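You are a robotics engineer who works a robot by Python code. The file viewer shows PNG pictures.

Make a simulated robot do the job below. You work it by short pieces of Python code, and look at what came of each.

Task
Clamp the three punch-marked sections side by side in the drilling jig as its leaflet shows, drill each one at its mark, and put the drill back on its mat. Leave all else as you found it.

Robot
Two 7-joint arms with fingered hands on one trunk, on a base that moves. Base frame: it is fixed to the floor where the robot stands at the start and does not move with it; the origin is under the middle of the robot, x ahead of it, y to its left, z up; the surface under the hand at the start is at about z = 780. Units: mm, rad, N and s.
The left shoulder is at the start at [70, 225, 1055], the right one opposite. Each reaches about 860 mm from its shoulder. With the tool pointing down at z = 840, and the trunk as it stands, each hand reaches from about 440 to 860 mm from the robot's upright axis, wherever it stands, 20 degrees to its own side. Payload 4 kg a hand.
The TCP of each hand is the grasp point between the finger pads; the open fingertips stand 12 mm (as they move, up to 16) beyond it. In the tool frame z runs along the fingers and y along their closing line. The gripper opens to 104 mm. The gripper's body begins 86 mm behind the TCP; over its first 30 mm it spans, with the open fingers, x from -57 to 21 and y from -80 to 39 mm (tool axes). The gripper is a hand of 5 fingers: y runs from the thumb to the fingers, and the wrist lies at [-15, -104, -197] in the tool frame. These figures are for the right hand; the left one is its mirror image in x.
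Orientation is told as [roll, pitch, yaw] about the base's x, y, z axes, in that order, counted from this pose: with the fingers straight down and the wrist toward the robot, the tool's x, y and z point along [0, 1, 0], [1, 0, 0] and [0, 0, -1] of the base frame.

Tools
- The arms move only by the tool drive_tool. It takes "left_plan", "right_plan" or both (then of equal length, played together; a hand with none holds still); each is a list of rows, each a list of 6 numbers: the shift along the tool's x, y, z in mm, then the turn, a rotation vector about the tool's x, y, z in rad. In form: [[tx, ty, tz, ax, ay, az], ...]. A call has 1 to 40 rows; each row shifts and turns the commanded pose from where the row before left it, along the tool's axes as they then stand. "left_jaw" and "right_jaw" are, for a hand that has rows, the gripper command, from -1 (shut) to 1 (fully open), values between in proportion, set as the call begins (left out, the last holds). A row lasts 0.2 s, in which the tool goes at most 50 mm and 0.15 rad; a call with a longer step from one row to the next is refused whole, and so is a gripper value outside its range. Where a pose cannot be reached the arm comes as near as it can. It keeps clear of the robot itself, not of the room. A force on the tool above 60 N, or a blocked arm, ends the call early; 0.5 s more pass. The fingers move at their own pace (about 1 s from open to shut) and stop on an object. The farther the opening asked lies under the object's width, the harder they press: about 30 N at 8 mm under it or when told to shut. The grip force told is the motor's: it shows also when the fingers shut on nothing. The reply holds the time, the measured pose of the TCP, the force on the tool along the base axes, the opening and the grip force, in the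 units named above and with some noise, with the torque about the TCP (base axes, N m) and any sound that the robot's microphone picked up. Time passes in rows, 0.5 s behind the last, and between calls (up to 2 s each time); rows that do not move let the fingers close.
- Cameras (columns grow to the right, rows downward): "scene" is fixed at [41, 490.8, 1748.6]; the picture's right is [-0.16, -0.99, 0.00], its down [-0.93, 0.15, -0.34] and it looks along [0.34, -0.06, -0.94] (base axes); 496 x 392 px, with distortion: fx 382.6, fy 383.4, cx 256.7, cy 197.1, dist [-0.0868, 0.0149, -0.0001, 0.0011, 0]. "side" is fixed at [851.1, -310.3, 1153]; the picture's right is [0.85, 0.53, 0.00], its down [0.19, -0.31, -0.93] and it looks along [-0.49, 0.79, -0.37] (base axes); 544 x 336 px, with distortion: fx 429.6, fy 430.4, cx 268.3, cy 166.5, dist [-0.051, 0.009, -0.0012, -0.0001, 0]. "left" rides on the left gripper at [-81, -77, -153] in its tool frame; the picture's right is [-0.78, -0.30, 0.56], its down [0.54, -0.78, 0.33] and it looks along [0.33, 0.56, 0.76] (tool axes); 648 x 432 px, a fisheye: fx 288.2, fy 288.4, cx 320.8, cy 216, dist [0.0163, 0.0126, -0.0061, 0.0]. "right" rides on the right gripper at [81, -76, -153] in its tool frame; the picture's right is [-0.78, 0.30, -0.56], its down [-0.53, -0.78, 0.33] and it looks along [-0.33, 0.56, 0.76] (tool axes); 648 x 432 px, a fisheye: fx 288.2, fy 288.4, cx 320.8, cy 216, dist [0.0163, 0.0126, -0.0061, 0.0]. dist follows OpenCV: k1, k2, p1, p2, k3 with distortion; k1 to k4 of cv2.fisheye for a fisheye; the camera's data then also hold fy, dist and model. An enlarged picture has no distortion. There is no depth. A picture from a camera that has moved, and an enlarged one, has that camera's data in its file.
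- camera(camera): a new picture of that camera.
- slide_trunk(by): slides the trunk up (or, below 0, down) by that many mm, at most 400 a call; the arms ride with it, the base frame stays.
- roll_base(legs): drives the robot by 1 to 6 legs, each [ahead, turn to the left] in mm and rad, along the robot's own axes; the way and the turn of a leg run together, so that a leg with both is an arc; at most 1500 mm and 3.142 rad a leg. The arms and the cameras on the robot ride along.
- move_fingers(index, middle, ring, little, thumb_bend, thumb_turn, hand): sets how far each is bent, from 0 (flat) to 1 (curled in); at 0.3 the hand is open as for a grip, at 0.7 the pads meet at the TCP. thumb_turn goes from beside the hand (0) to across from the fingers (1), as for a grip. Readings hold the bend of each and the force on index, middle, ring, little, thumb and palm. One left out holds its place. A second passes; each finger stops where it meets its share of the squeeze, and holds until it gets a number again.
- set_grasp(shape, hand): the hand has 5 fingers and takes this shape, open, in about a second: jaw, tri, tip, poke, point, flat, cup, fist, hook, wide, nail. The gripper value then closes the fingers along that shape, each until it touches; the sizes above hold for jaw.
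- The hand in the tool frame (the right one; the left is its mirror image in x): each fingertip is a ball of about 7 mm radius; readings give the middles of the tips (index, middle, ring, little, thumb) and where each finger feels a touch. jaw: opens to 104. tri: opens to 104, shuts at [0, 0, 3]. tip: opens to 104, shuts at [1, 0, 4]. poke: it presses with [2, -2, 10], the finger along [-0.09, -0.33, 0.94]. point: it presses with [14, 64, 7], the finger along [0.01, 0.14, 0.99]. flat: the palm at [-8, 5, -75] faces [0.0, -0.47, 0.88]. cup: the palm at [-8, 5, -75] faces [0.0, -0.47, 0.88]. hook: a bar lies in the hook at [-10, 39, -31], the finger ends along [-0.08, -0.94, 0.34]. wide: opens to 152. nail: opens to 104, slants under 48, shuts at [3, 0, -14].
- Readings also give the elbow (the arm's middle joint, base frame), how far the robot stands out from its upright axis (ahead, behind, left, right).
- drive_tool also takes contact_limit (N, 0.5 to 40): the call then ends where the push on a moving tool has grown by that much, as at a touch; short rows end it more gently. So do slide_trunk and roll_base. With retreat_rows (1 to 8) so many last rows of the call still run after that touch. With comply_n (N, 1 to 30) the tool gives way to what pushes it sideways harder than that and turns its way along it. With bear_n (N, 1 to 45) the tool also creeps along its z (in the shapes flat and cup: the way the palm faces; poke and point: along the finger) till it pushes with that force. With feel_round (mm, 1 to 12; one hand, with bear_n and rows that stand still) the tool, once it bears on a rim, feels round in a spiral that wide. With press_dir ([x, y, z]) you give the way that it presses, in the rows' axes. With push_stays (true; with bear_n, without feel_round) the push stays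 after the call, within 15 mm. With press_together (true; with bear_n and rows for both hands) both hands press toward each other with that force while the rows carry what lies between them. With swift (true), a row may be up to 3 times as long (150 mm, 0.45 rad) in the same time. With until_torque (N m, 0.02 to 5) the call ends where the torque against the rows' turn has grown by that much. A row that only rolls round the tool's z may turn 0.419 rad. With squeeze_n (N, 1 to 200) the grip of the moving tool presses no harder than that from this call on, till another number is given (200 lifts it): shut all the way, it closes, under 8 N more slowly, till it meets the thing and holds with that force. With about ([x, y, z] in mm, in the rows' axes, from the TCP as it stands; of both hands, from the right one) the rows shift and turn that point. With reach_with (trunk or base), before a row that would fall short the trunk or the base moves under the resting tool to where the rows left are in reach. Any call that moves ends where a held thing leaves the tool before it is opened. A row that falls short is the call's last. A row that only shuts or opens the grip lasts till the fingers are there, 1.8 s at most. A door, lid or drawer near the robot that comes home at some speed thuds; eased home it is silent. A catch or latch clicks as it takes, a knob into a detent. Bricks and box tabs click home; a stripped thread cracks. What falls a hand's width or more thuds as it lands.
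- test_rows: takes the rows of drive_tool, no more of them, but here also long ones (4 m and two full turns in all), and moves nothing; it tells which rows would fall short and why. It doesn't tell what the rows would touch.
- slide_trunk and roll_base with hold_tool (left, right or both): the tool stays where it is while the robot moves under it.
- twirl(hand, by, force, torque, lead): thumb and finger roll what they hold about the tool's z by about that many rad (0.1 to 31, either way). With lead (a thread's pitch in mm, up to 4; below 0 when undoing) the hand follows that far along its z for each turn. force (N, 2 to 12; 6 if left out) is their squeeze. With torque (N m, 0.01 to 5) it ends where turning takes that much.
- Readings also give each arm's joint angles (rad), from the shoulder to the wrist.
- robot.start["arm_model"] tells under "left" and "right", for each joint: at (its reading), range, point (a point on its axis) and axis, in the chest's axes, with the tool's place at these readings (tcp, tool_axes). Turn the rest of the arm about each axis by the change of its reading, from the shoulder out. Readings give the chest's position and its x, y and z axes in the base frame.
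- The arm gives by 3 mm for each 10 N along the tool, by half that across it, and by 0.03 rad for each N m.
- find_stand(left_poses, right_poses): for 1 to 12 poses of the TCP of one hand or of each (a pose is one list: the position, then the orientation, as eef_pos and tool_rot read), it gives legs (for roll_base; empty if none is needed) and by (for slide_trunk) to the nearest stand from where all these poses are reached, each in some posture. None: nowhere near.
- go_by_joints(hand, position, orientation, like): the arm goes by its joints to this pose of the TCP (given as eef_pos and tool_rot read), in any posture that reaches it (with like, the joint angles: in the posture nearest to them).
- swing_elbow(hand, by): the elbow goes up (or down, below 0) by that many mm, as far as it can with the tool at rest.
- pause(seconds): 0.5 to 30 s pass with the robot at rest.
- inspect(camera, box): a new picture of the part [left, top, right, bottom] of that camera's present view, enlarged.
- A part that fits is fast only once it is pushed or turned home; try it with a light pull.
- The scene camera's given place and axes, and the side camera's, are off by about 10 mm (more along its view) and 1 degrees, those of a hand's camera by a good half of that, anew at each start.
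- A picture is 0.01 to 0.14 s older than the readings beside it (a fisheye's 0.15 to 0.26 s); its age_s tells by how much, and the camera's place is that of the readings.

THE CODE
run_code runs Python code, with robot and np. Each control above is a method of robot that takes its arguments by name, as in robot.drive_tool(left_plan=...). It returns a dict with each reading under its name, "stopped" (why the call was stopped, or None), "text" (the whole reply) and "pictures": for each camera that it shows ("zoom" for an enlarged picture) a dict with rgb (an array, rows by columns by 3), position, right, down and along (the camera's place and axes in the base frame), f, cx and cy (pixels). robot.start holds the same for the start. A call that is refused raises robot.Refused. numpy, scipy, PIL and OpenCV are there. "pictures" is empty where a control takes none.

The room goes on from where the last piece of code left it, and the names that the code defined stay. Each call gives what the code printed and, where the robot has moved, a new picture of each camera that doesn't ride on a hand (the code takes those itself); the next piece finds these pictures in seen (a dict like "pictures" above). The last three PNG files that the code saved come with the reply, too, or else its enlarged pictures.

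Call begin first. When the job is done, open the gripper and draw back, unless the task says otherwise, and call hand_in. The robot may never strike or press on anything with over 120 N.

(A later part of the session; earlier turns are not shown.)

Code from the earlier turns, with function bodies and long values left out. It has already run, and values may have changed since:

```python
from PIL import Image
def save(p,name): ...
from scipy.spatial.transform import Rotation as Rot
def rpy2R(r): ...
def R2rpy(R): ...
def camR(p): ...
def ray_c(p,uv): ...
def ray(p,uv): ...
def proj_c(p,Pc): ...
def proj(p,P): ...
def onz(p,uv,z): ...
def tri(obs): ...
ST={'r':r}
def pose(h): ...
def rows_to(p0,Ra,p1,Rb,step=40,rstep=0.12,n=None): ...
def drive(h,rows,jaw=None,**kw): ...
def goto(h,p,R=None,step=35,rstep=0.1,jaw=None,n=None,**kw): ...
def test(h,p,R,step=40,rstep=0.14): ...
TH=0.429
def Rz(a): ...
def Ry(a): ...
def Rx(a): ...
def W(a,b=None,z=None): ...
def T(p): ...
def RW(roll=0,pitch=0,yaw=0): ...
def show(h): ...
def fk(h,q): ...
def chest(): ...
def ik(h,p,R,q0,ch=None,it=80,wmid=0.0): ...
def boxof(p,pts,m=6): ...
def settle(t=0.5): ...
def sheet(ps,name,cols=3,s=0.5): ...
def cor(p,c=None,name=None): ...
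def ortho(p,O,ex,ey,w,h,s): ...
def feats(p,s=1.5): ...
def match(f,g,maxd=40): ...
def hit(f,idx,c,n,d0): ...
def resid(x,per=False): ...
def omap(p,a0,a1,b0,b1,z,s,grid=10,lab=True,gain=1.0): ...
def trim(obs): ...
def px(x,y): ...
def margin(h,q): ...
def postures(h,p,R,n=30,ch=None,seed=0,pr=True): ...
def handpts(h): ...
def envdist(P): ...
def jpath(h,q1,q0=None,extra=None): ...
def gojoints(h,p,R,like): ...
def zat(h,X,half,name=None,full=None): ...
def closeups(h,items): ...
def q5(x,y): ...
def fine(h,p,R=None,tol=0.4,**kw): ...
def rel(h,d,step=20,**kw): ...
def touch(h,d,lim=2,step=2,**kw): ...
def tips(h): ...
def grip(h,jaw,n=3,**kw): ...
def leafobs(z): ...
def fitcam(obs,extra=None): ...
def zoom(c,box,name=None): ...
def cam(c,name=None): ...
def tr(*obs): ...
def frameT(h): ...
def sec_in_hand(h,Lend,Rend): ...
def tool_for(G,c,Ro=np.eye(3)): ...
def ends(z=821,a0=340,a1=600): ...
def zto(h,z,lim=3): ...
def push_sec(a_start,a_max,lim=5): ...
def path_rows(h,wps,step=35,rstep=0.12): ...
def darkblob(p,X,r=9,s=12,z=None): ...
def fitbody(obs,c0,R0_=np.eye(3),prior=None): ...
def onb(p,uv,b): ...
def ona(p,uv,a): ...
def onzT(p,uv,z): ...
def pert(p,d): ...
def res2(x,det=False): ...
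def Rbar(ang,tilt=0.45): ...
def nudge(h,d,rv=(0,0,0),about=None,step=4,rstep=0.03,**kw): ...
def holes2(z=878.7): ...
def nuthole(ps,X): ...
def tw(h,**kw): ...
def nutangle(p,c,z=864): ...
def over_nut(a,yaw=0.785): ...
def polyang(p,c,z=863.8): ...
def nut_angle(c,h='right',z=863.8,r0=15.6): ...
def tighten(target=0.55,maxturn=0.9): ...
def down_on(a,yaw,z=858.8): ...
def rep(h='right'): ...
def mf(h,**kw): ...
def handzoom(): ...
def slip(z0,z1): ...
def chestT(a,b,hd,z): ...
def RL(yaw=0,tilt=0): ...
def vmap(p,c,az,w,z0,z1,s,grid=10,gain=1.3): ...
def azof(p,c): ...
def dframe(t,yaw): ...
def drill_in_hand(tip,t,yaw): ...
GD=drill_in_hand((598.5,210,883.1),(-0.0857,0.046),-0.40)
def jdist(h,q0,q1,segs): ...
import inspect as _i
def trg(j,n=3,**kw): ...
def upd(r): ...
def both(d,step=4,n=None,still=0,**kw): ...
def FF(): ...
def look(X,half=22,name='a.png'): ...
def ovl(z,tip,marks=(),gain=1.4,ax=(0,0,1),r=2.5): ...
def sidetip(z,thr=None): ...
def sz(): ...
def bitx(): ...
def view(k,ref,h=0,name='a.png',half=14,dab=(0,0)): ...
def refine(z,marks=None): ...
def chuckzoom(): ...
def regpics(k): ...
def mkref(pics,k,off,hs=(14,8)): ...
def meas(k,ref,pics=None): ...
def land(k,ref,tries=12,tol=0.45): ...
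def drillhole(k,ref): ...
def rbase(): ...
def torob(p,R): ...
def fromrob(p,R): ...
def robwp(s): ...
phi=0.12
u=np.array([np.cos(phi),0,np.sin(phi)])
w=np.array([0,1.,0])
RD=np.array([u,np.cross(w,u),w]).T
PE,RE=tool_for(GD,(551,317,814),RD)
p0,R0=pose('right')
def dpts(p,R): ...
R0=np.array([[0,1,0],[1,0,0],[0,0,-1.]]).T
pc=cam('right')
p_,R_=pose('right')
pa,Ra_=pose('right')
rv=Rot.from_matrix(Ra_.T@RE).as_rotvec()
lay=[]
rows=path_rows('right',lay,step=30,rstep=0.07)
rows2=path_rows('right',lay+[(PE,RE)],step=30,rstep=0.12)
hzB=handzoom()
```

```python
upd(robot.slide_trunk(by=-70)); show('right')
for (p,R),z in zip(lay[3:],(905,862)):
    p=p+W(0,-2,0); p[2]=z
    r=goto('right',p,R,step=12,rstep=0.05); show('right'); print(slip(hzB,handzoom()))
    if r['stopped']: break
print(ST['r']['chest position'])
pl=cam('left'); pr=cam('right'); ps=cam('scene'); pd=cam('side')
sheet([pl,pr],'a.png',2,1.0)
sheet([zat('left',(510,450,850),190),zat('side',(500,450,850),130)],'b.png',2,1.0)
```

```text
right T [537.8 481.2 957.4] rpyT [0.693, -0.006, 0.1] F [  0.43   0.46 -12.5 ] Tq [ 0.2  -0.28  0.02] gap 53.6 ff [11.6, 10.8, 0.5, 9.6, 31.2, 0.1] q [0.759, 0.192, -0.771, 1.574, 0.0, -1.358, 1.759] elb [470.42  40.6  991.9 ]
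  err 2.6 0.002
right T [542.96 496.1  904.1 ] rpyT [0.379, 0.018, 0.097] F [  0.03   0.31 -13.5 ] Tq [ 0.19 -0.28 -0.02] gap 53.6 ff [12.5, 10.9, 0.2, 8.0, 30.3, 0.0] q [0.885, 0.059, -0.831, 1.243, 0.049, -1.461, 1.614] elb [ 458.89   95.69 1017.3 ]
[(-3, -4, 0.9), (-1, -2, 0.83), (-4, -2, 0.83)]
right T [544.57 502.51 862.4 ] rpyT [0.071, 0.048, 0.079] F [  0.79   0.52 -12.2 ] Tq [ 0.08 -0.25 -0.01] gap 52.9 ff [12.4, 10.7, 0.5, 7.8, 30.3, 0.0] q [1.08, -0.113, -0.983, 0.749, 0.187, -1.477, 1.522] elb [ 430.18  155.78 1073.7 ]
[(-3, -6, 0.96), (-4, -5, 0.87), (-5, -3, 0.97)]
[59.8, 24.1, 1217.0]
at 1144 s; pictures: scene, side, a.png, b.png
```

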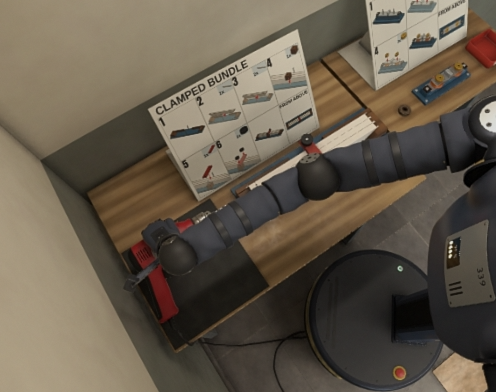

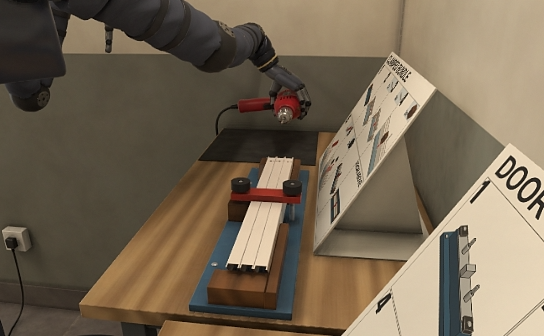

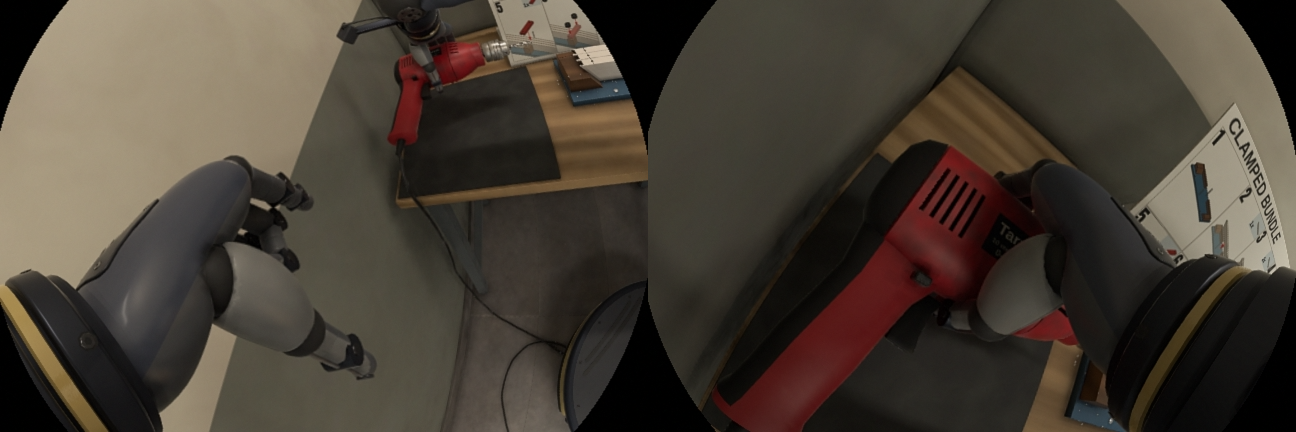

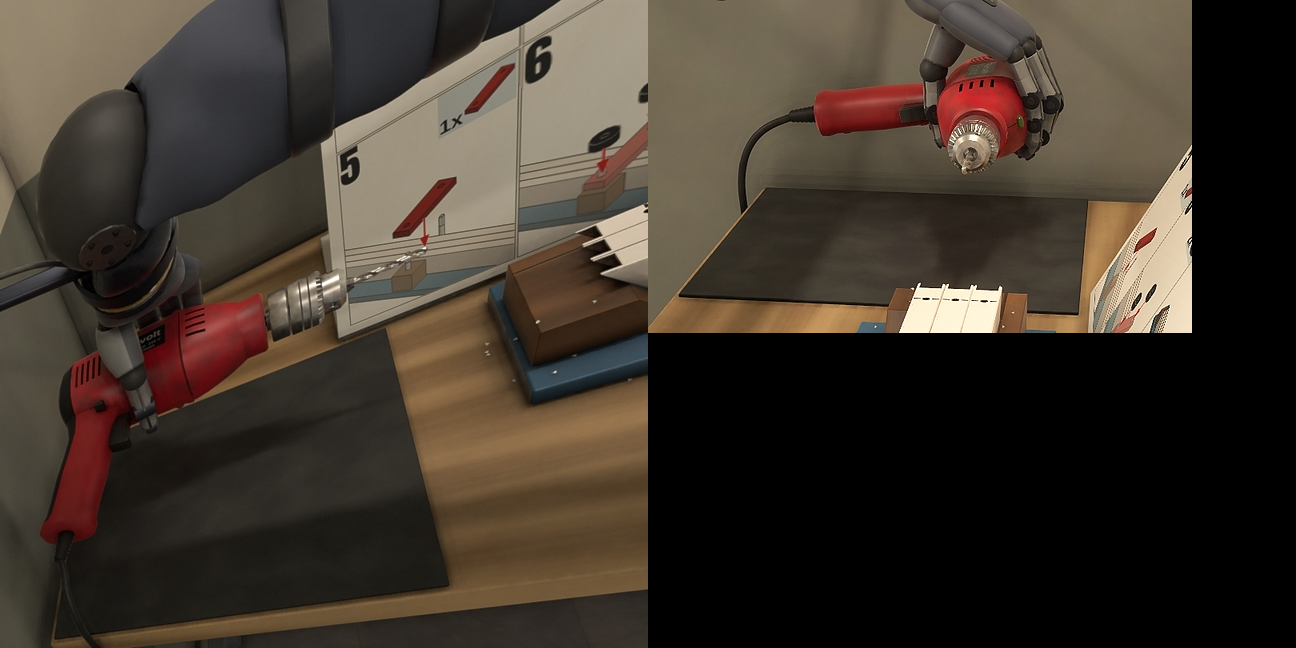

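```python
r=upd(robot.slide_trunk(by=-45,contact_limit=3)); settle(0.5); rep('right'); print(np.round(tips('right'),1).tolist())
r=upd(robot.slide_trunk(by=-22,contact_limit=2.5)); settle(0.5); rep('right'); print(np.round(tips('right'),1).tolist())
zl=zat('left',(510,450,810),170); zs=zat('side',(490,480,810),110)
sheet([zl,zs],'a.png',2,1.0); print(slip(hzB,handzoom()))
```

```text
right T [545.51 502.64 818.  ] rpyT [0.073, 0.048, 0.079] F [  0.11  -0.71 -12.9 ] Tq [ 0.1  -0.2  -0.03] gap 52.6 ff [11.6, 11.0, 0.8, 9.8, 31.7, 0.0] q [1.079, -0.113, -0.986, 0.738, 0.19, -1.464, 1.524] elb [ 431.09  156.57 1031.6 ]
   tips [  6.1  39.6   3.4 -11.4  29.7   2.8 -28.1  34.2  -0.7 -42.8  38.4 -12.7  -0.8 -30.8   2.9]
   touch [[8.4, 39.3, -17.4], [-11.1, 30.0, -0.4], [-26.6, 29.4, -5.8], [-41.9, 35.5, -15.5], [-0.9, -32.9, -20.4]] mean [ -0.02  -0.05 -12.75]
[[584.3, 512.1, 813.2], [575.8, 493.8, 813.0], [581.7, 477.3, 815.0], [587.6, 462.2, 825.7], [514.7, 499.6, 816.5]]
STOPPED: the force on the tool changed by as much as was asked; the commanded pose is now the measured one
right T [543.74 502.13 797.7 ] rpyT [0.08, 0.054, 0.082] F [ -0.41   0.3  -12.  ] Tq [ 0.24  0.07 -0.02] gap 52.6 ff [11.9, 11.3, 0.9, 9.8, 31.1, 0.0] q [1.079, -0.105, -0.986, 0.759, 0.201, -1.471, 1.527] elb [ 433.11  152.57 1005.8 ]
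   tips [  6.1  39.6   3.4 -11.4  29.7   2.8 -28.1  34.2  -0.7 -42.8  38.4 -12.7  -0.2 -32.2   2.3]
   touch [[8.4, 38.3, -16.8], [-11.4, 30.0, -0.3], [-27.4, 30.6, -5.8], [-41.9, 35.3, -14.3], [-0.1, -32.7, -21.2]] mean [ -0.48  -0.25 -11.28]
[[582.5, 511.7, 792.7], [574.0, 493.4, 792.4], [580.0, 476.9, 794.3], [586.0, 461.8, 804.9], [511.6, 499.5, 797.1]]
[(-1, -3, 0.98), (0, -2, 0.85), (-2, -2, 0.96)]
at 1156 s; pictures: scene, side, a.png
```

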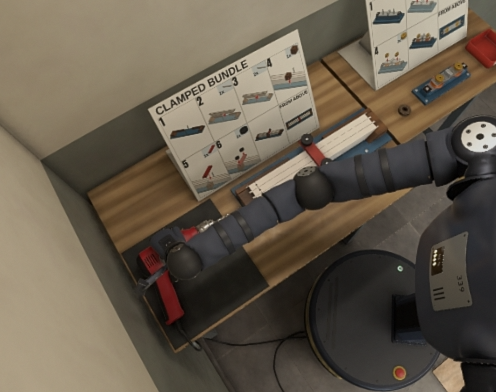

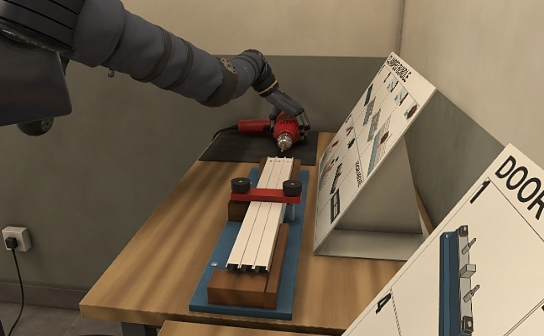

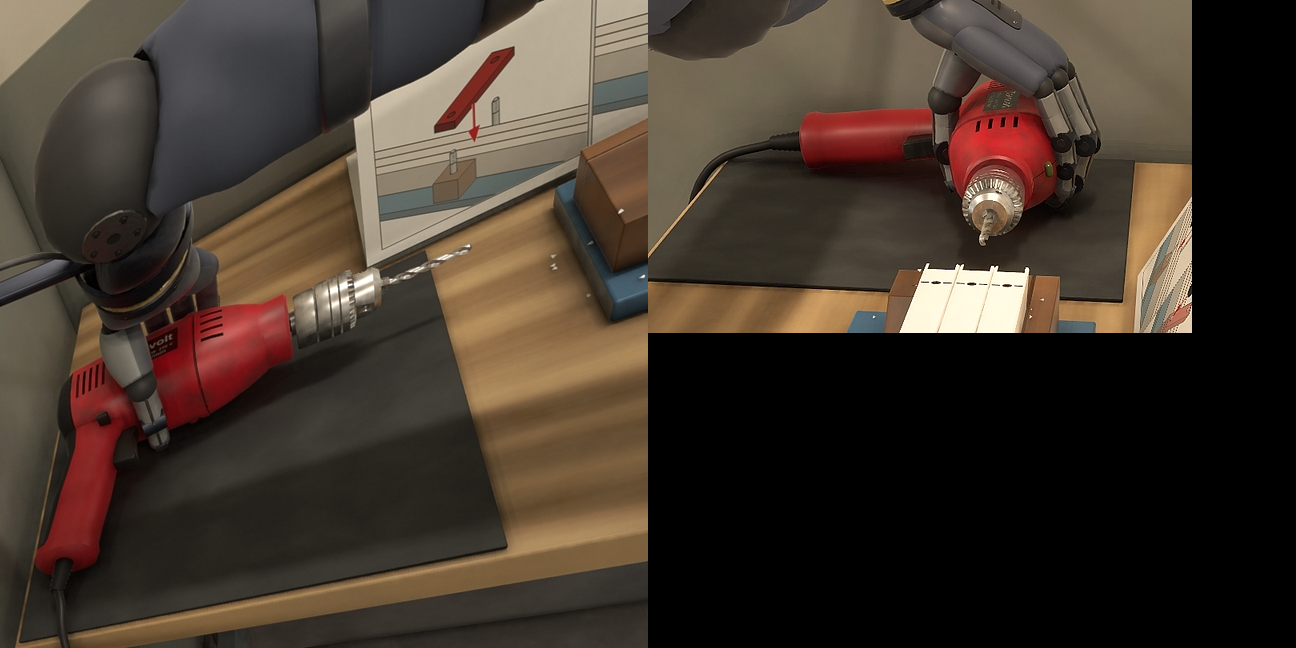

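```python
rel('right',(0,0,-1.5),step=0.5); settle(0.5); rep('right')
for n in (18,11,7,4,2):
    r=grip('right',-1,4,squeeze_n=n); print(n,'gf',r['right_gripper_force'],'gap',r['right_finger_gap'],'F',np.round(T(r['right_mean force']),1),'Tq',np.round(T(r['right_torque']),2),r['right_finger forces'],'z',r['right_eef_pos'][2],slip(hzB,handzoom()))
zl=zat('left',(510,450,810),170); zs=zat('side',(490,480,810),110)
sheet([zl,zs],'a.png',2,1.0)
```

```text
right T [543.73 502.35 797.2 ] rpyT [0.082, 0.053, 0.079] F [ 0.21 -0.98 -8.9 ] Tq [0.23 0.1  0.09] gap 52.5 ff [11.8, 12.6, 1.0, 9.9, 30.9, 0.0] q [1.107, -0.091, -1.07, 0.752, 0.281, -1.457, 1.56] elb [ 436.54  153.09 1013.8 ]
   tips [  6.1  39.6   3.4 -11.4  29.7   2.8 -28.1  34.2  -0.7 -41.8  38.9 -12.9  -0.2 -32.2   2.3]
   touch [[8.4, 38.8, -17.1], [-11.2, 30.1, 0.3], [-26.8, 31.5, -5.6], [-41.1, 35.2, -14.1], [0.5, -32.7, -21.2]] mean [-0.3   0.06 -9.82]
18 gf 18.6 gap 55.1 F [-0.1 -0.2 -9.4] Tq [0.21 0.02 0.1 ] [4.3, 11.2, 0.8, 8.6, 19.4, 0.0] z 797.3 [(1, -3, 0.97), (0, -1, 0.85), (-2, 1, 0.97)]
11 gf 10.9 gap 59.3 F [-1.1 -0.4 -9.3] Tq [ 0.17 -0.02  0.07] [0.7, 10.3, 0.3, 7.3, 11.5, 0.0] z 797.5 [(2, -1, 0.96), (-1, 1, 0.84), (-2, 4, 0.93)]
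7 gf 7.4 gap 61.5 F [-1.2 -1.5 -8.7] Tq [0.12 0.01 0.09] [0.2, 8.8, 0.6, 4.1, 7.3, 0.0] z 797.5 [(5, 2, 0.96), (1, 4, 0.83), (-1, 7, 0.93)]
4 gf 4.0 gap 63.5 F [-2.  -0.9 -8.7] Tq [0.16 0.05 0.13] [0.1, 7.9, 1.2, 1.7, 4.4, 0.0] z 797.6 [(19, 11, 0.95), (9, 14, 0.79), (7, 19, 0.81)]
2 gf 2.2 gap 64.7 F [ 1.3  1.2 -6.7] Tq [0.06 0.09 0.09] [0.0, 4.2, 1.0, 0.7, 1.3, 0.1] z 797.9 [(-3, 10, 0.96), (-5, 10, 0.84), (-11, 12, 0.91)]
at 1169 s; pictures: scene, side, a.png
```

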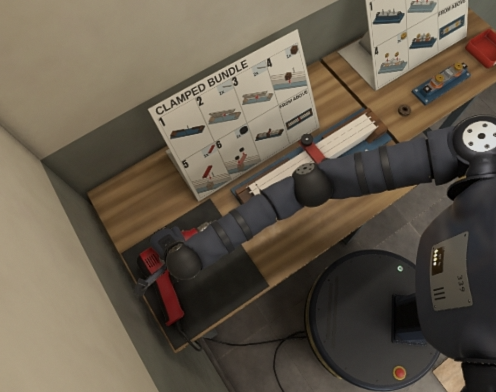

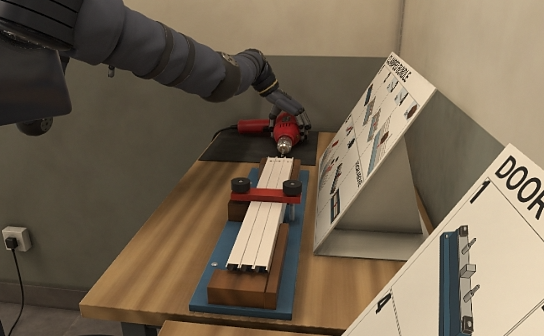

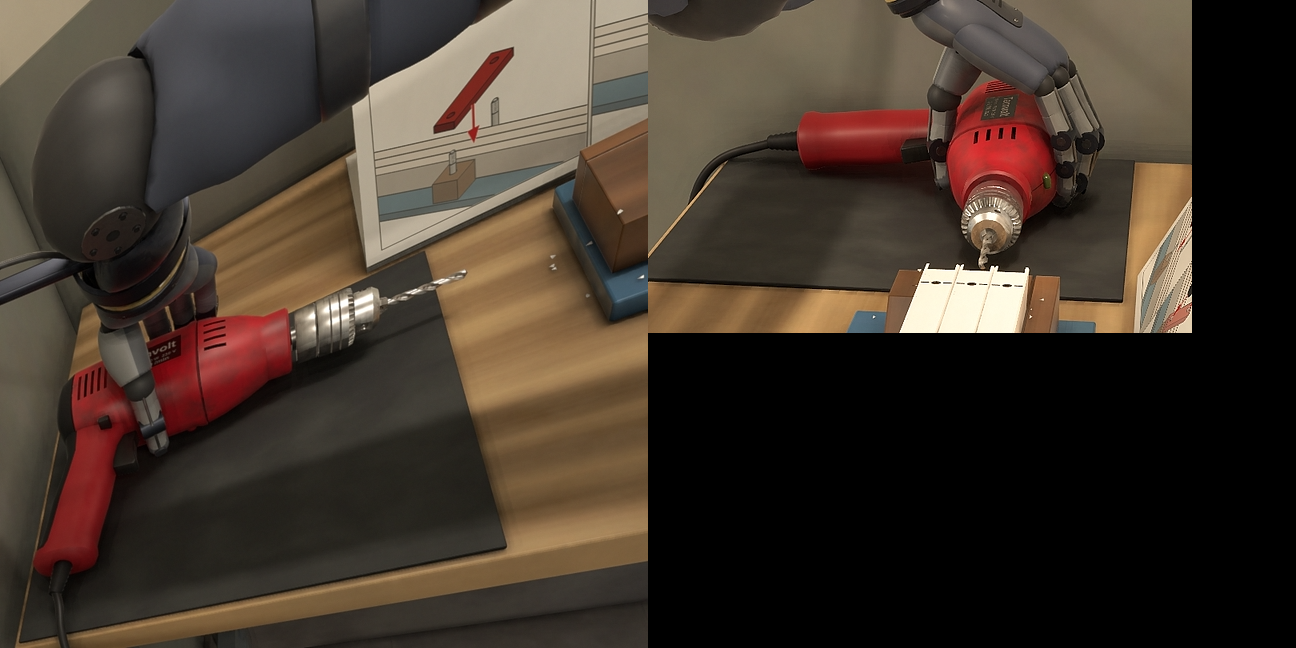

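```python
for j in (0.33,0.42,0.52,0.6):
    r=grip('right',j,3); print(j,'gf',r['right_gripper_force'],'gap',r['right_finger_gap'],'F',np.round(T(r['right_mean force']),1),'Tq',np.round(T(r['right_torque']),2),r['right_finger forces'],'z',r['right_eef_pos'][2],slip(hzB,handzoom()))
rep('right'); print(np.round(tips('right'),1).tolist())
zl=zat('left',(510,450,810),170); zs=zat('side',(490,480,810),110); zr=zoom('right',[130,110,450,400])
sheet([zl,zs,zr],'a.png',2,1.0)
```

```text
0.33 gf 0.1 gap 65.5 F [ 1.7  0.8 -3.5] Tq [0.01 0.06 0.07] [1.1, 2.3, 0.8, 0.0, 0.1, 0.0] z 798.4 [(-20, 4, 0.95), (-17, 0, 0.86), (-25, 2, 0.93)]
0.42 gf 0.0 gap 68.3 F [ 3.1  0.6 -2. ] Tq [-0.    0.11  0.08] [1.2, 0.7, 0.0, 1.6, 0.1, 0.0] z 798.4 [(-26, 3, 0.94), (-21, -3, 0.86), (-29, -1, 0.95)]
0.52 gf 0.0 gap 80.8 F [ 1.1 -0.   0.1] Tq [-0.02 -0.01 -0.02] [0.0, 0.3, 0.0, 0.1, 0.0, 0.1] z 798.7 [(-24, 2, 0.93), (-17, -4, 0.86), (-27, -3, 0.92)]
0.6 gf 0.1 gap 84.2 F [-0.3 -0.   0.1] Tq [-0.01 -0.04  0.02] [0.0, 0.3, 0.0, 0.0, 0.1, 0.0] z 798.3 [(-23, 2, 0.93), (-16, -4, 0.86), (-26, -2, 0.92)]
right T [545.58 503.27 798.3 ] rpyT [0.075, 0.049, 0.083] F [ 0.27 -0.12 -0.3 ] Tq [-0.01 -0.04  0.02] gap 84.2 ff [0.0, 0.3, 0.0, 0.0, 0.1, 0.0] q [1.11, -0.096, -1.07, 0.738, 0.279, -1.45, 1.553] elb [ 438.77  154.6  1018.9 ]
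   tips [  5.4  47.6   4.2 -10.6  48.5   3.6 -27.3  48.9   0.6 -42.8  50.3 -14.5  -1.4 -50.6   3.7]
   touch None mean [-0.25 -0.05  0.15]
[[592.3, 512.9, 792.2], [594.5, 497.0, 791.5], [596.4, 480.2, 793.3], [599.8, 463.9, 807.1], [495.1, 497.9, 797.0]]
at 1180 s; pictures: scene, side, a.png
```

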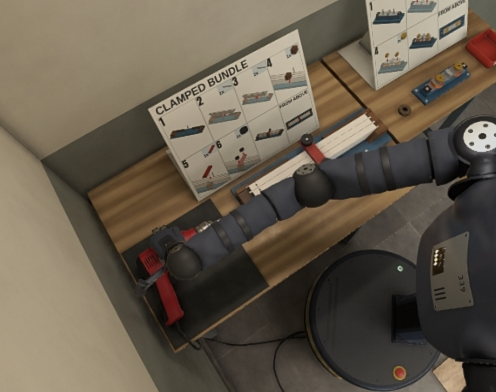

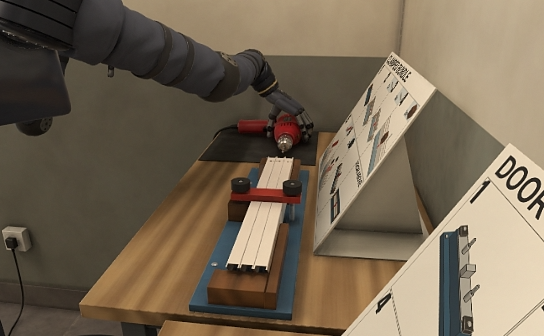

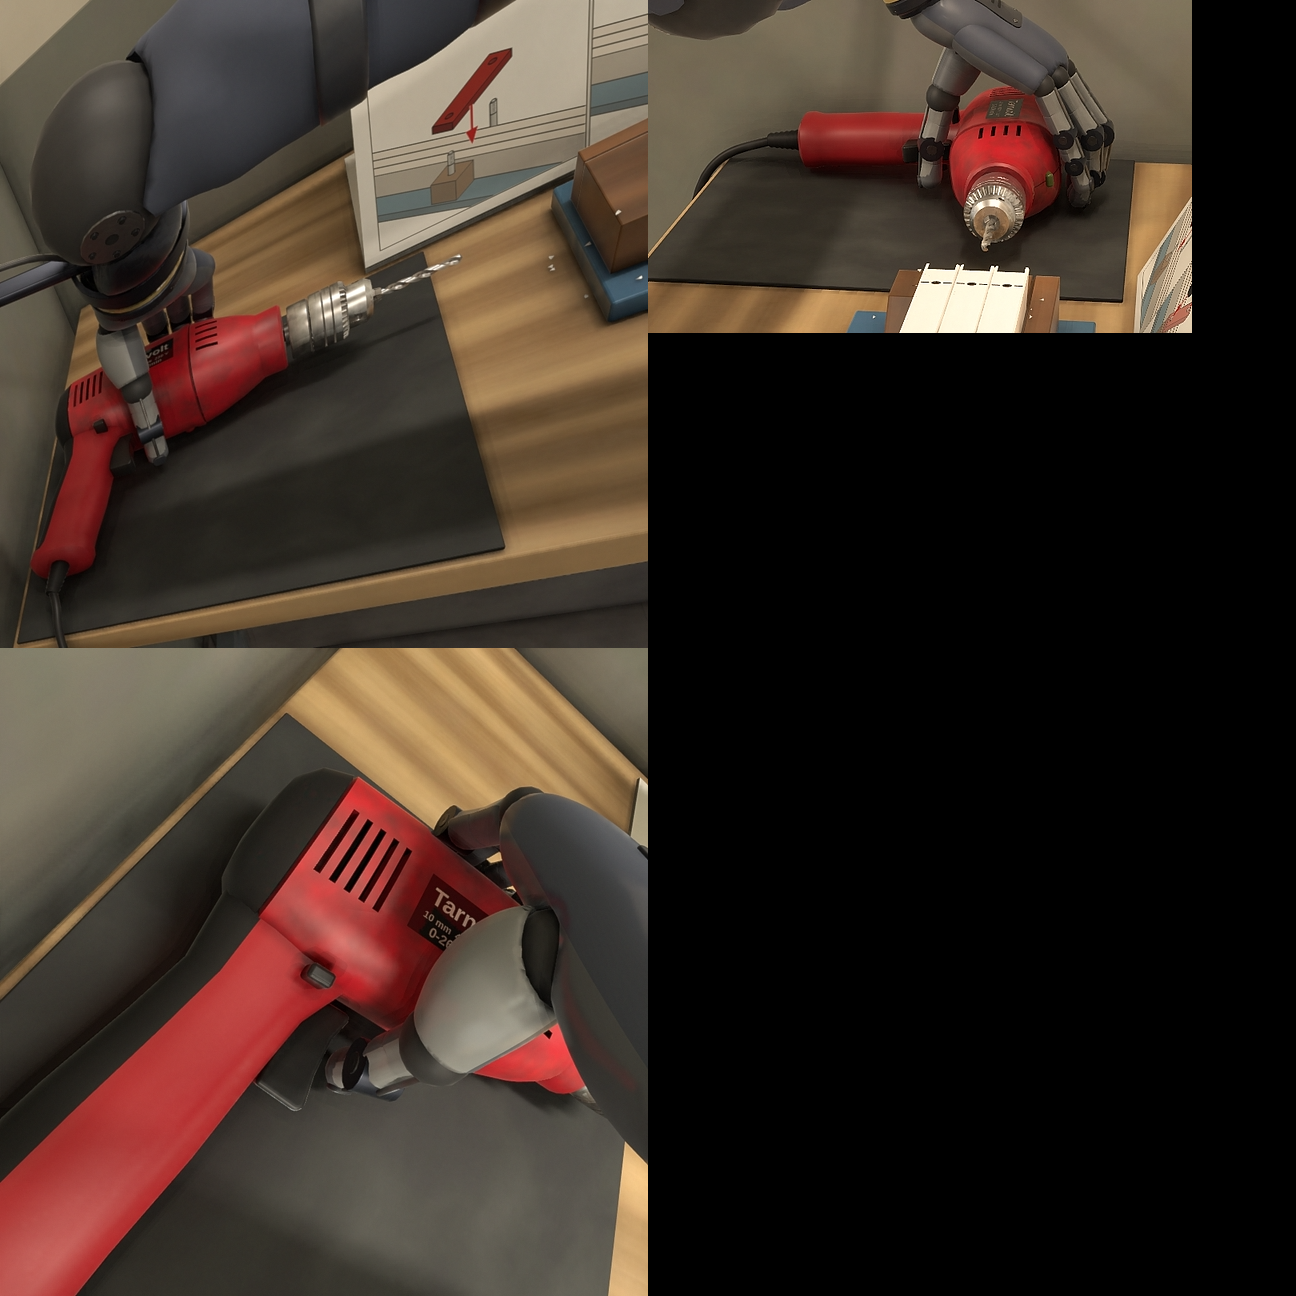

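```python
rel('right',(5,-1,2),step=2,contact_limit=3); rep('right')
r=upd(robot.slide_trunk(by=60,contact_limit=2.5)); rep('right')
if not r['stopped']:
    r=upd(robot.slide_trunk(by=110)); show('right')
pr=cam('right'); pl=cam('left')
sheet([pl,pr],'a.png',2,1.0)
Image.fromarray(omap(pr,300,680,260,640,814,2.2,grid=20,gain=1.3)).save('b.png')
```

```text
STOPPED: stopped in row 3 (right hand): the force on the tool changed by as much as was asked; the commanded pose now lies on the row's line, as far along as the tool got
right T [545.73 502.64 798.4 ] rpyT [0.076, 0.046, 0.084] F [-0.25  0.89  4.7 ] Tq [-0.05 -0.16 -0.02] gap 84.4 ff [0.0, 3.1, 0.1, 0.0, 0.0, 0.1] q [1.107, -0.096, -1.066, 0.735, 0.271, -1.447, 1.552] elb [ 439.93  153.3  1015.7 ]
   tips [  5.4  47.6   4.2 -10.6  48.5   3.6 -27.3  48.9   0.6 -42.8  50.3 -14.5  -1.4 -50.6   3.7]
   touch [None, [-15.3, 48.8, 12.7], None, None, None] mean 
right T [546.   502.74 856.7 ] rpyT [0.076, 0.048, 0.084] F [-0.23  0.22  0.  ] Tq [-0.   -0.01 -0.01] gap 84.5 ff [0.1, 0.1, 0.0, 0.0, 0.0, 0.0] q [1.108, -0.094, -1.065, 0.738, 0.274, -1.449, 1.552] elb [ 438.83  154.02 1073.8 ]
   tips [  5.4  47.6   4.2 -10.2  48.2   4.2 -27.3  48.9   0.6 -42.8  50.3 -14.5  -1.4 -50.6   3.7]
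   touch None mean 
right T [546.37 502.35 965.9 ] rpyT [0.076, 0.048, 0.084] F [0.49 0.11 0.2 ] Tq [0.01 0.02 0.02] gap 84.5 ff [0.0, 0.0, 0.0, 0.1, 0.1, 0.0] q [1.108, -0.094, -1.075, 0.735, 0.281, -1.443, 1.555] elb [ 438.79  153.93 1185.7 ]
at 1191 s; pictures: scene, side, a.png, b.png
```

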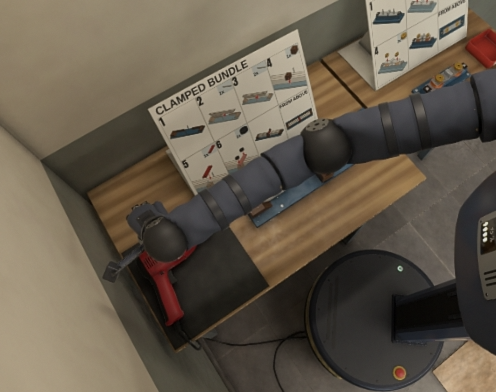

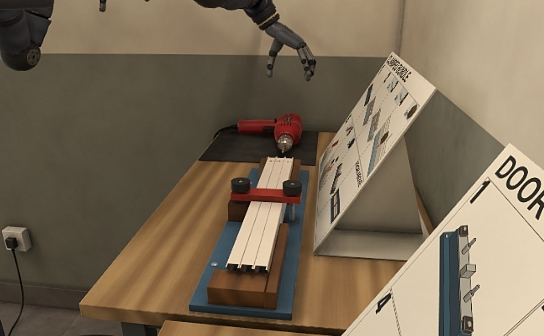

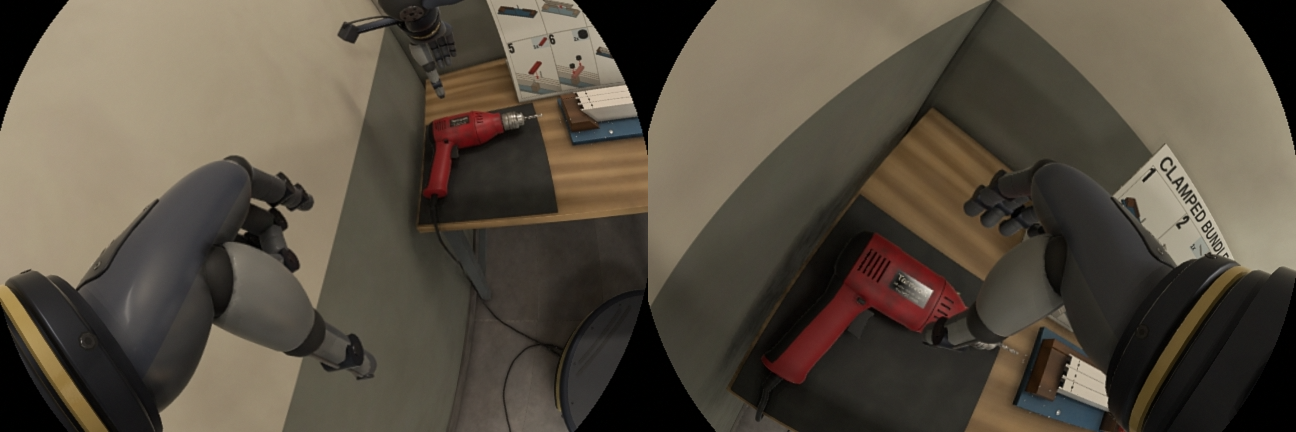

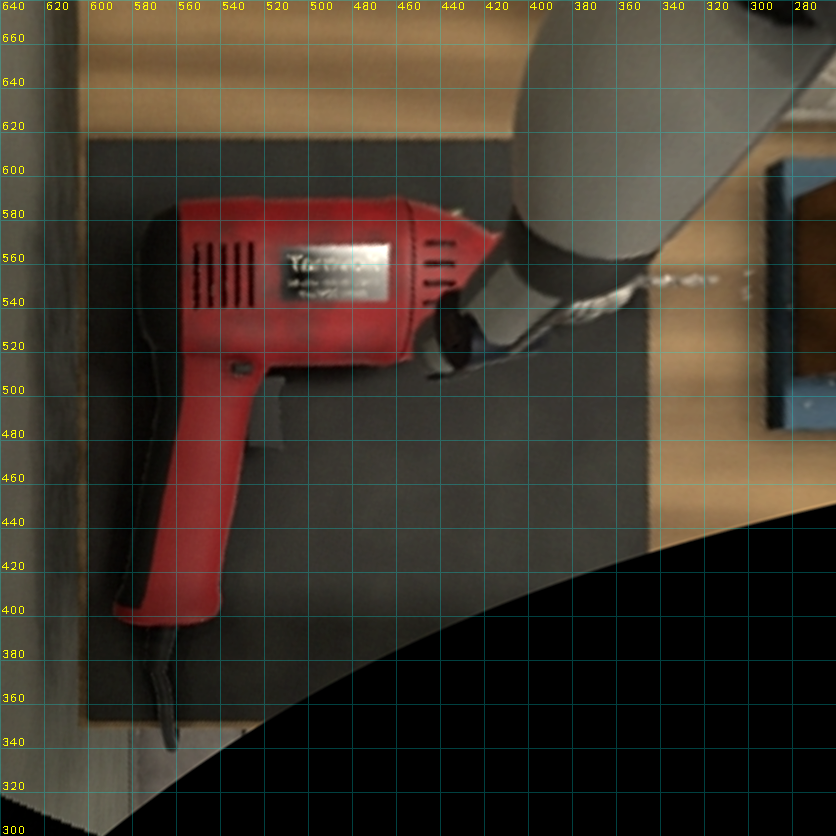

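```python
r=upd(robot.roll_base(legs=[[-88,0]])); show('right')
p,R=fromrob(np.array([480,-170,1030.]),rpy2R([0,0,-0.1])); print(T(p),test('right',p,R)[:120])
r=goto('right',p,R,step=30,jaw=1.0,squeeze_n=200); show('right'); print(r['stands out'])
sheet([cam('left'),cam('right')],'a.png',2,1.0)
```

```text
right T [489.08 438.17 965.6 ] rpyT [0.077, 0.049, 0.083] F [ 0.14 -0.17 -0.8 ] Tq [-0.01  0.   -0.02] gap 84.5 ff [0.1, 0.1, 0.0, 0.0, 0.0, 0.0] q [1.108, -0.094, -1.073, 0.737, 0.281, -1.445, 1.555] elb [ 383.14   91.63 1185.6 ]
[ 451.54  177.02 1030.  ] every row is in reach
right fingertips at the last pose, as now bent (base frame): [[350.0, 395.0, 1027.0], [366.0, 389.
right T [ 452.26  177.13 1030.6 ] rpyT [0.003, -0.001, 0.753] F [ 0.56 -0.7  -0.2 ] Tq [ 0.02  0.   -0.02] gap 98.0 ff [0.0, 0.0, 0.0, 0.0, 0.0, 0.0] q [0.864, 0.841, -1.108, 2.217, 0.525, -1.574, 1.264] elb [ 519.44 -179.65 1177.4 ]
[554.0, 270.0, 442.0, 533.0]
at 1199 s; pictures: scene, side, a.png
```

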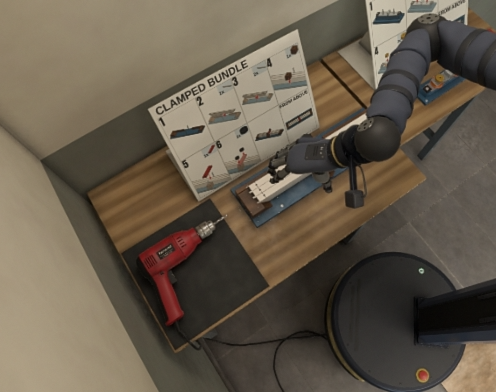

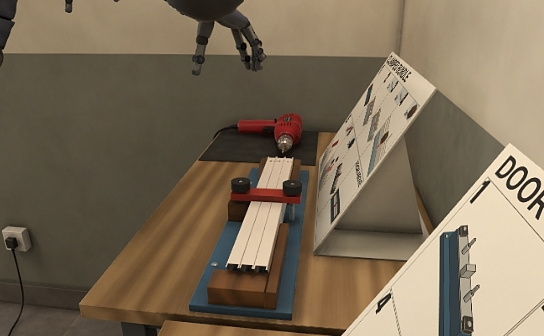

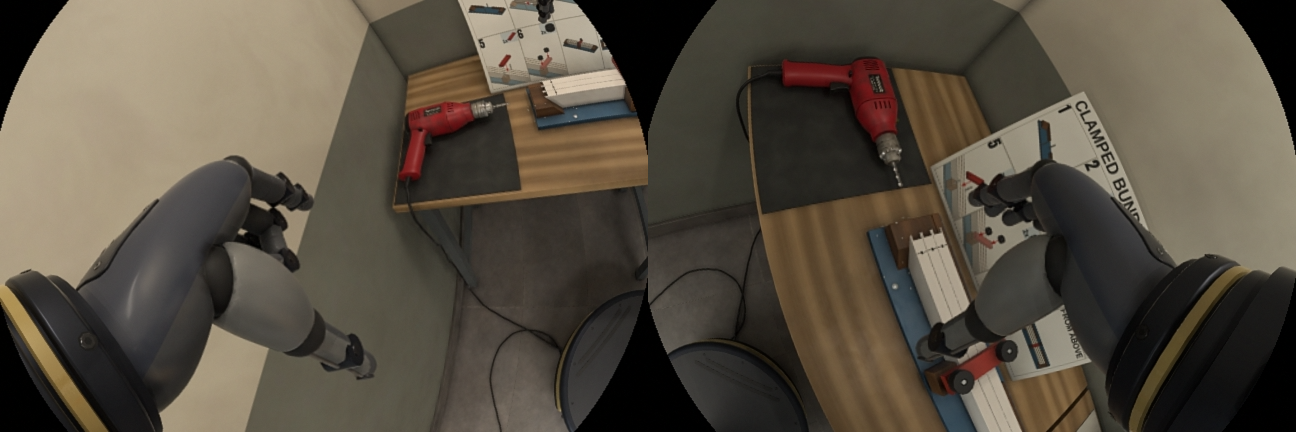

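```python
r=upd(robot.roll_base(legs=[[0,-0.72]])); show('right'); show('left')
settle(2.0)
pl=cam('left'); pr=cam('right')
sheet([pl,pr],'a.png',2,1.0)
z1=zat('left',(550,40,820),210); z2=zat('side',(552,26,835),75); z3=zat('left',(680,60,860),150); z4=zat('side',(520,450,810),130)
sheet([z1,z3,z2,z4],'b.png',2,1.0)
```

```text
right T [ 502.65 -181.98 1029.4 ] rpyT [0.0, 0.0, 0.02] F [ 0.62  0.16 -0.2 ] Tq [0.02 0.01 0.04] gap 98.0 ff [0.0, 0.0, 0.0, 0.0, 0.1, 0.0] q [0.86, 0.84, -1.108, 2.217, 0.522, -1.574, 1.265] elb [ 312.79 -494.41 1176.8 ]
left T [ 380.59  276.   1146.9 ] rpyT [-0.002, -0.198, -0.183] F [ 0.77 -0.24 -0.2 ] Tq [-0.02  0.02  0.01] gap 96.8 ff [0.1, 0.0, 0.0, 0.0, 0.0, 0.0] q [0.227, 0.429, 0.435, 2.473, 0.869, -1.915, -0.023] elb [ 115.27  318.84 1038.6 ]
at 1210 s; pictures: scene, side, a.png, b.png
```

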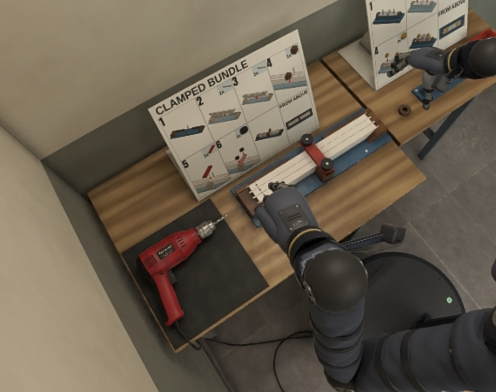

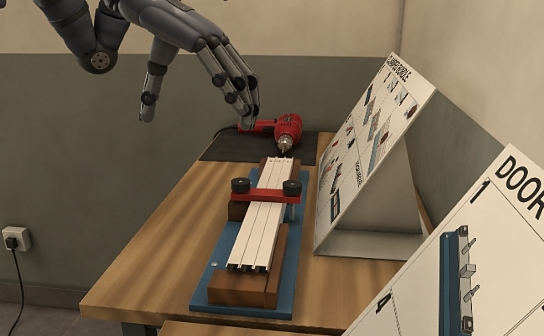

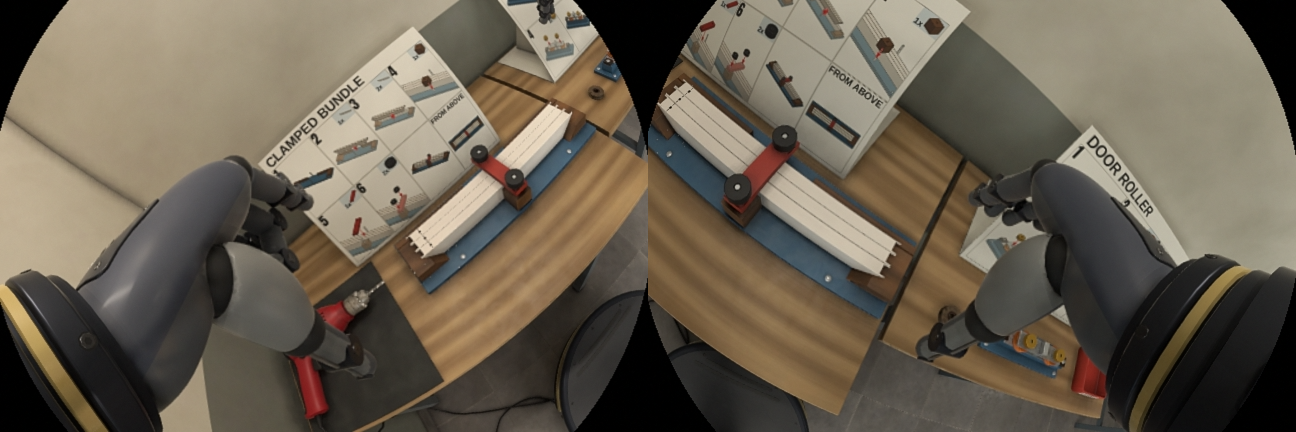

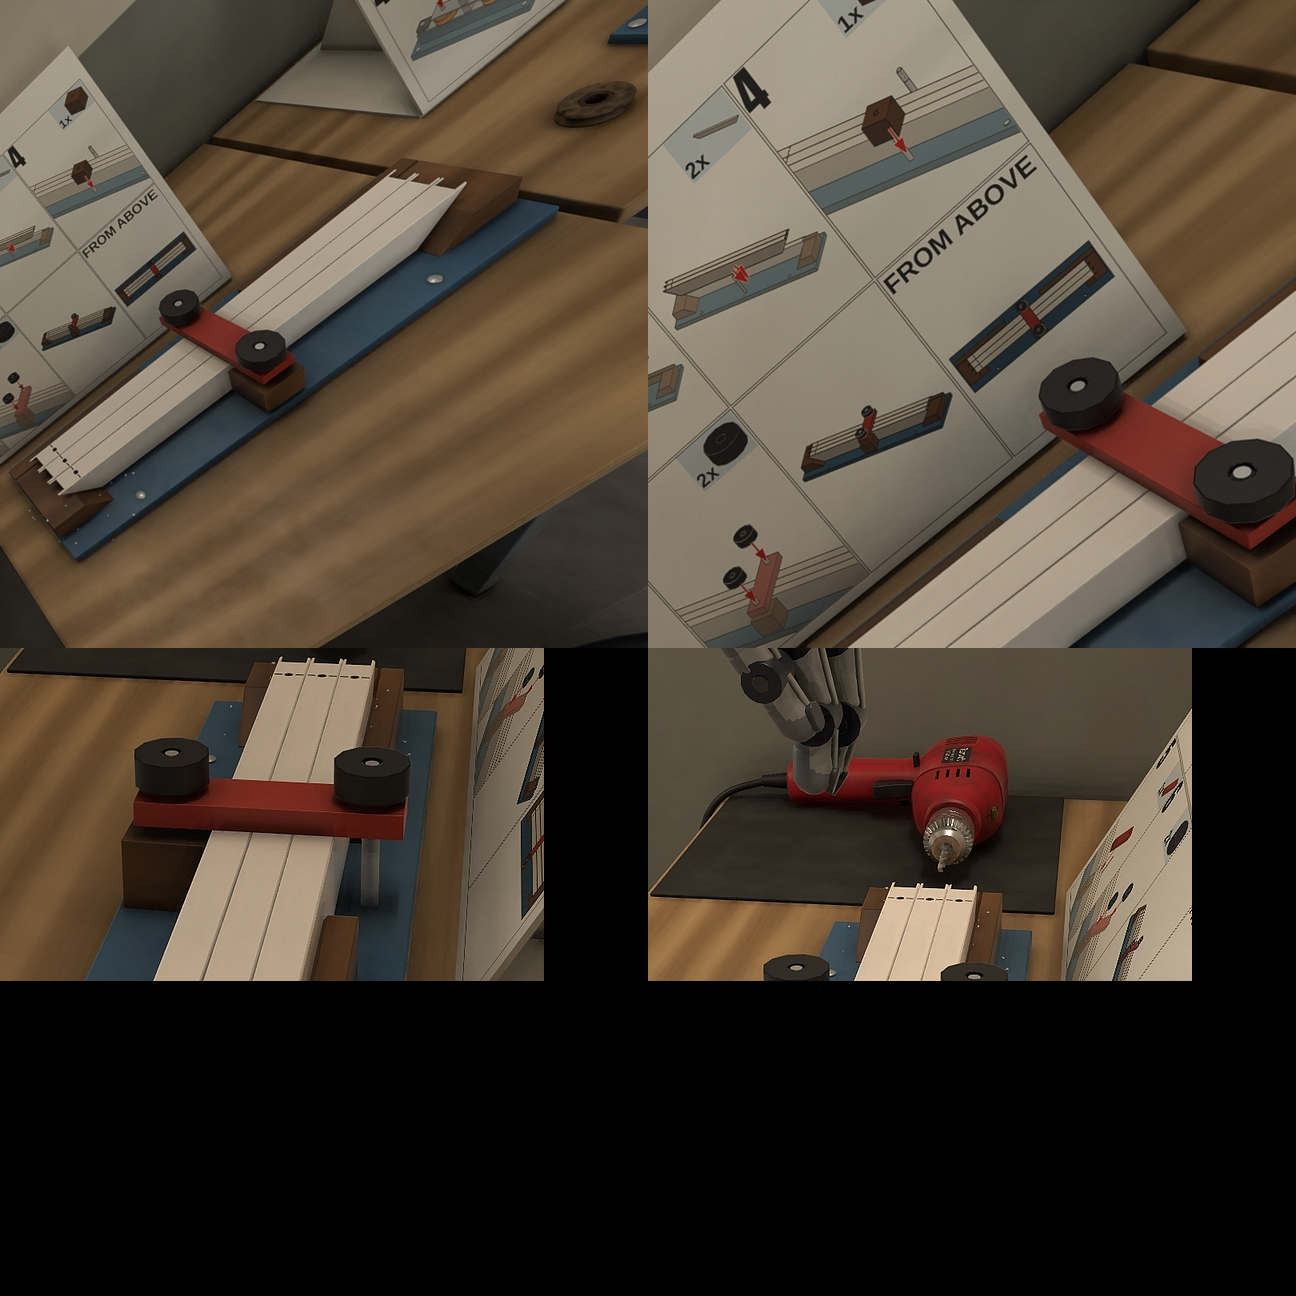

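```python
c1=zat('right',(552,370,814),45) if False else zat('side',(552,380,814),35)
settle(1.3); c2=zat('side',(552,380,814),35)
print('chuck diff',np.abs(c1['rgb'].astype(float)-c2['rgb']).mean())
st=robot.start['pictures']
sheet([st['scene'],cam('scene'),st['side'],cam('side')],'a.png',2,1.0); sheet([c1,c2],'b.png',2,1.0)
print(ST['r']['left_finger_gap'],ST['r']['right_finger_gap'],ST['r'].get('heard'))
```

```text
chuck diff 0.7996084319613731
96.8 98.0 None
at 1216 s; pictures: scene, side, a.png, b.png
```

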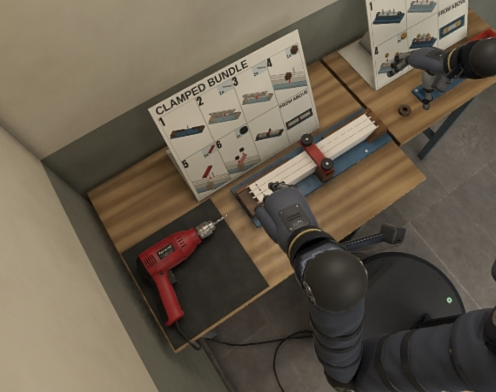

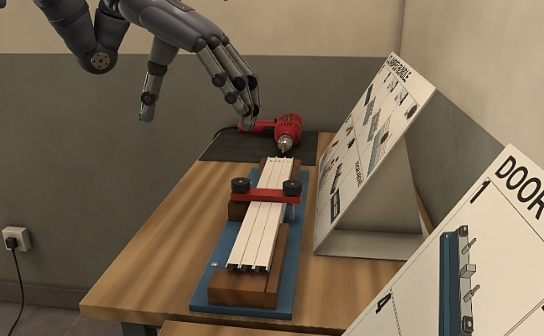

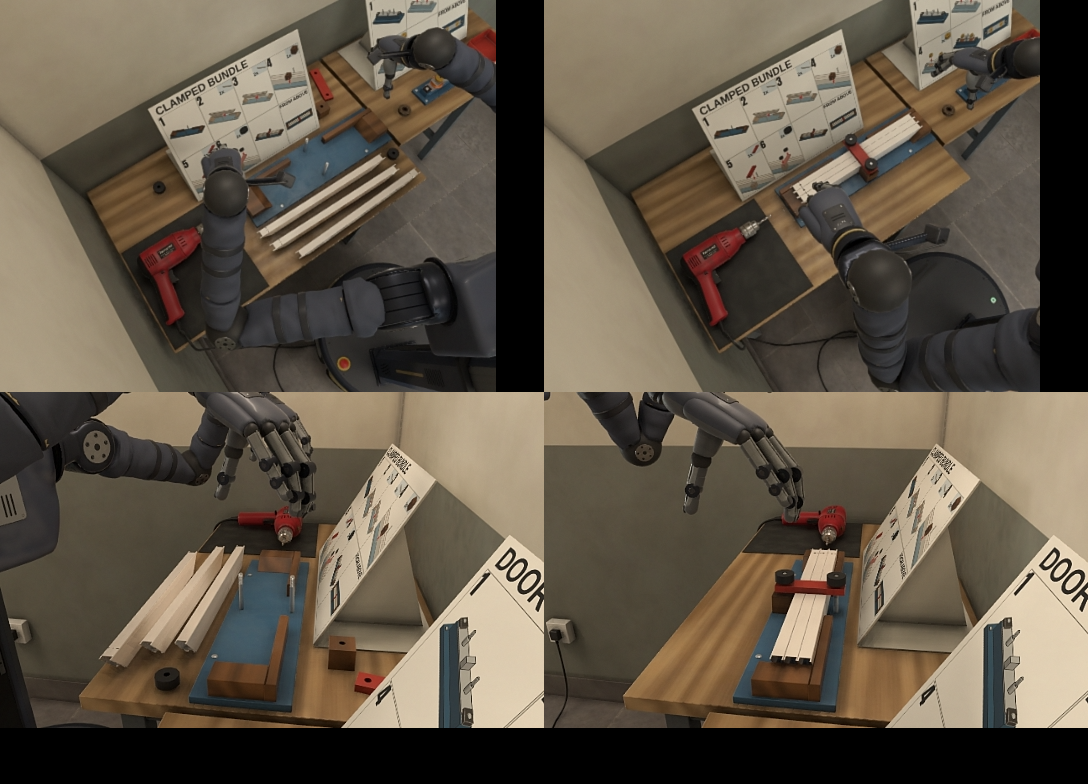

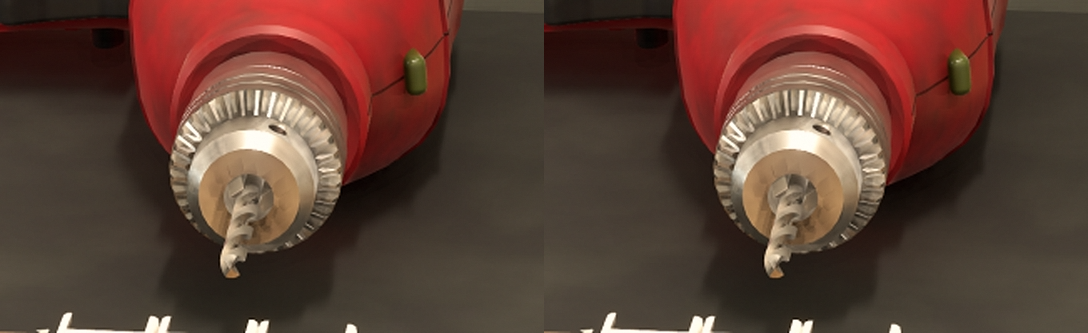

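Request:
hand_in()

```text
Handed in.
```

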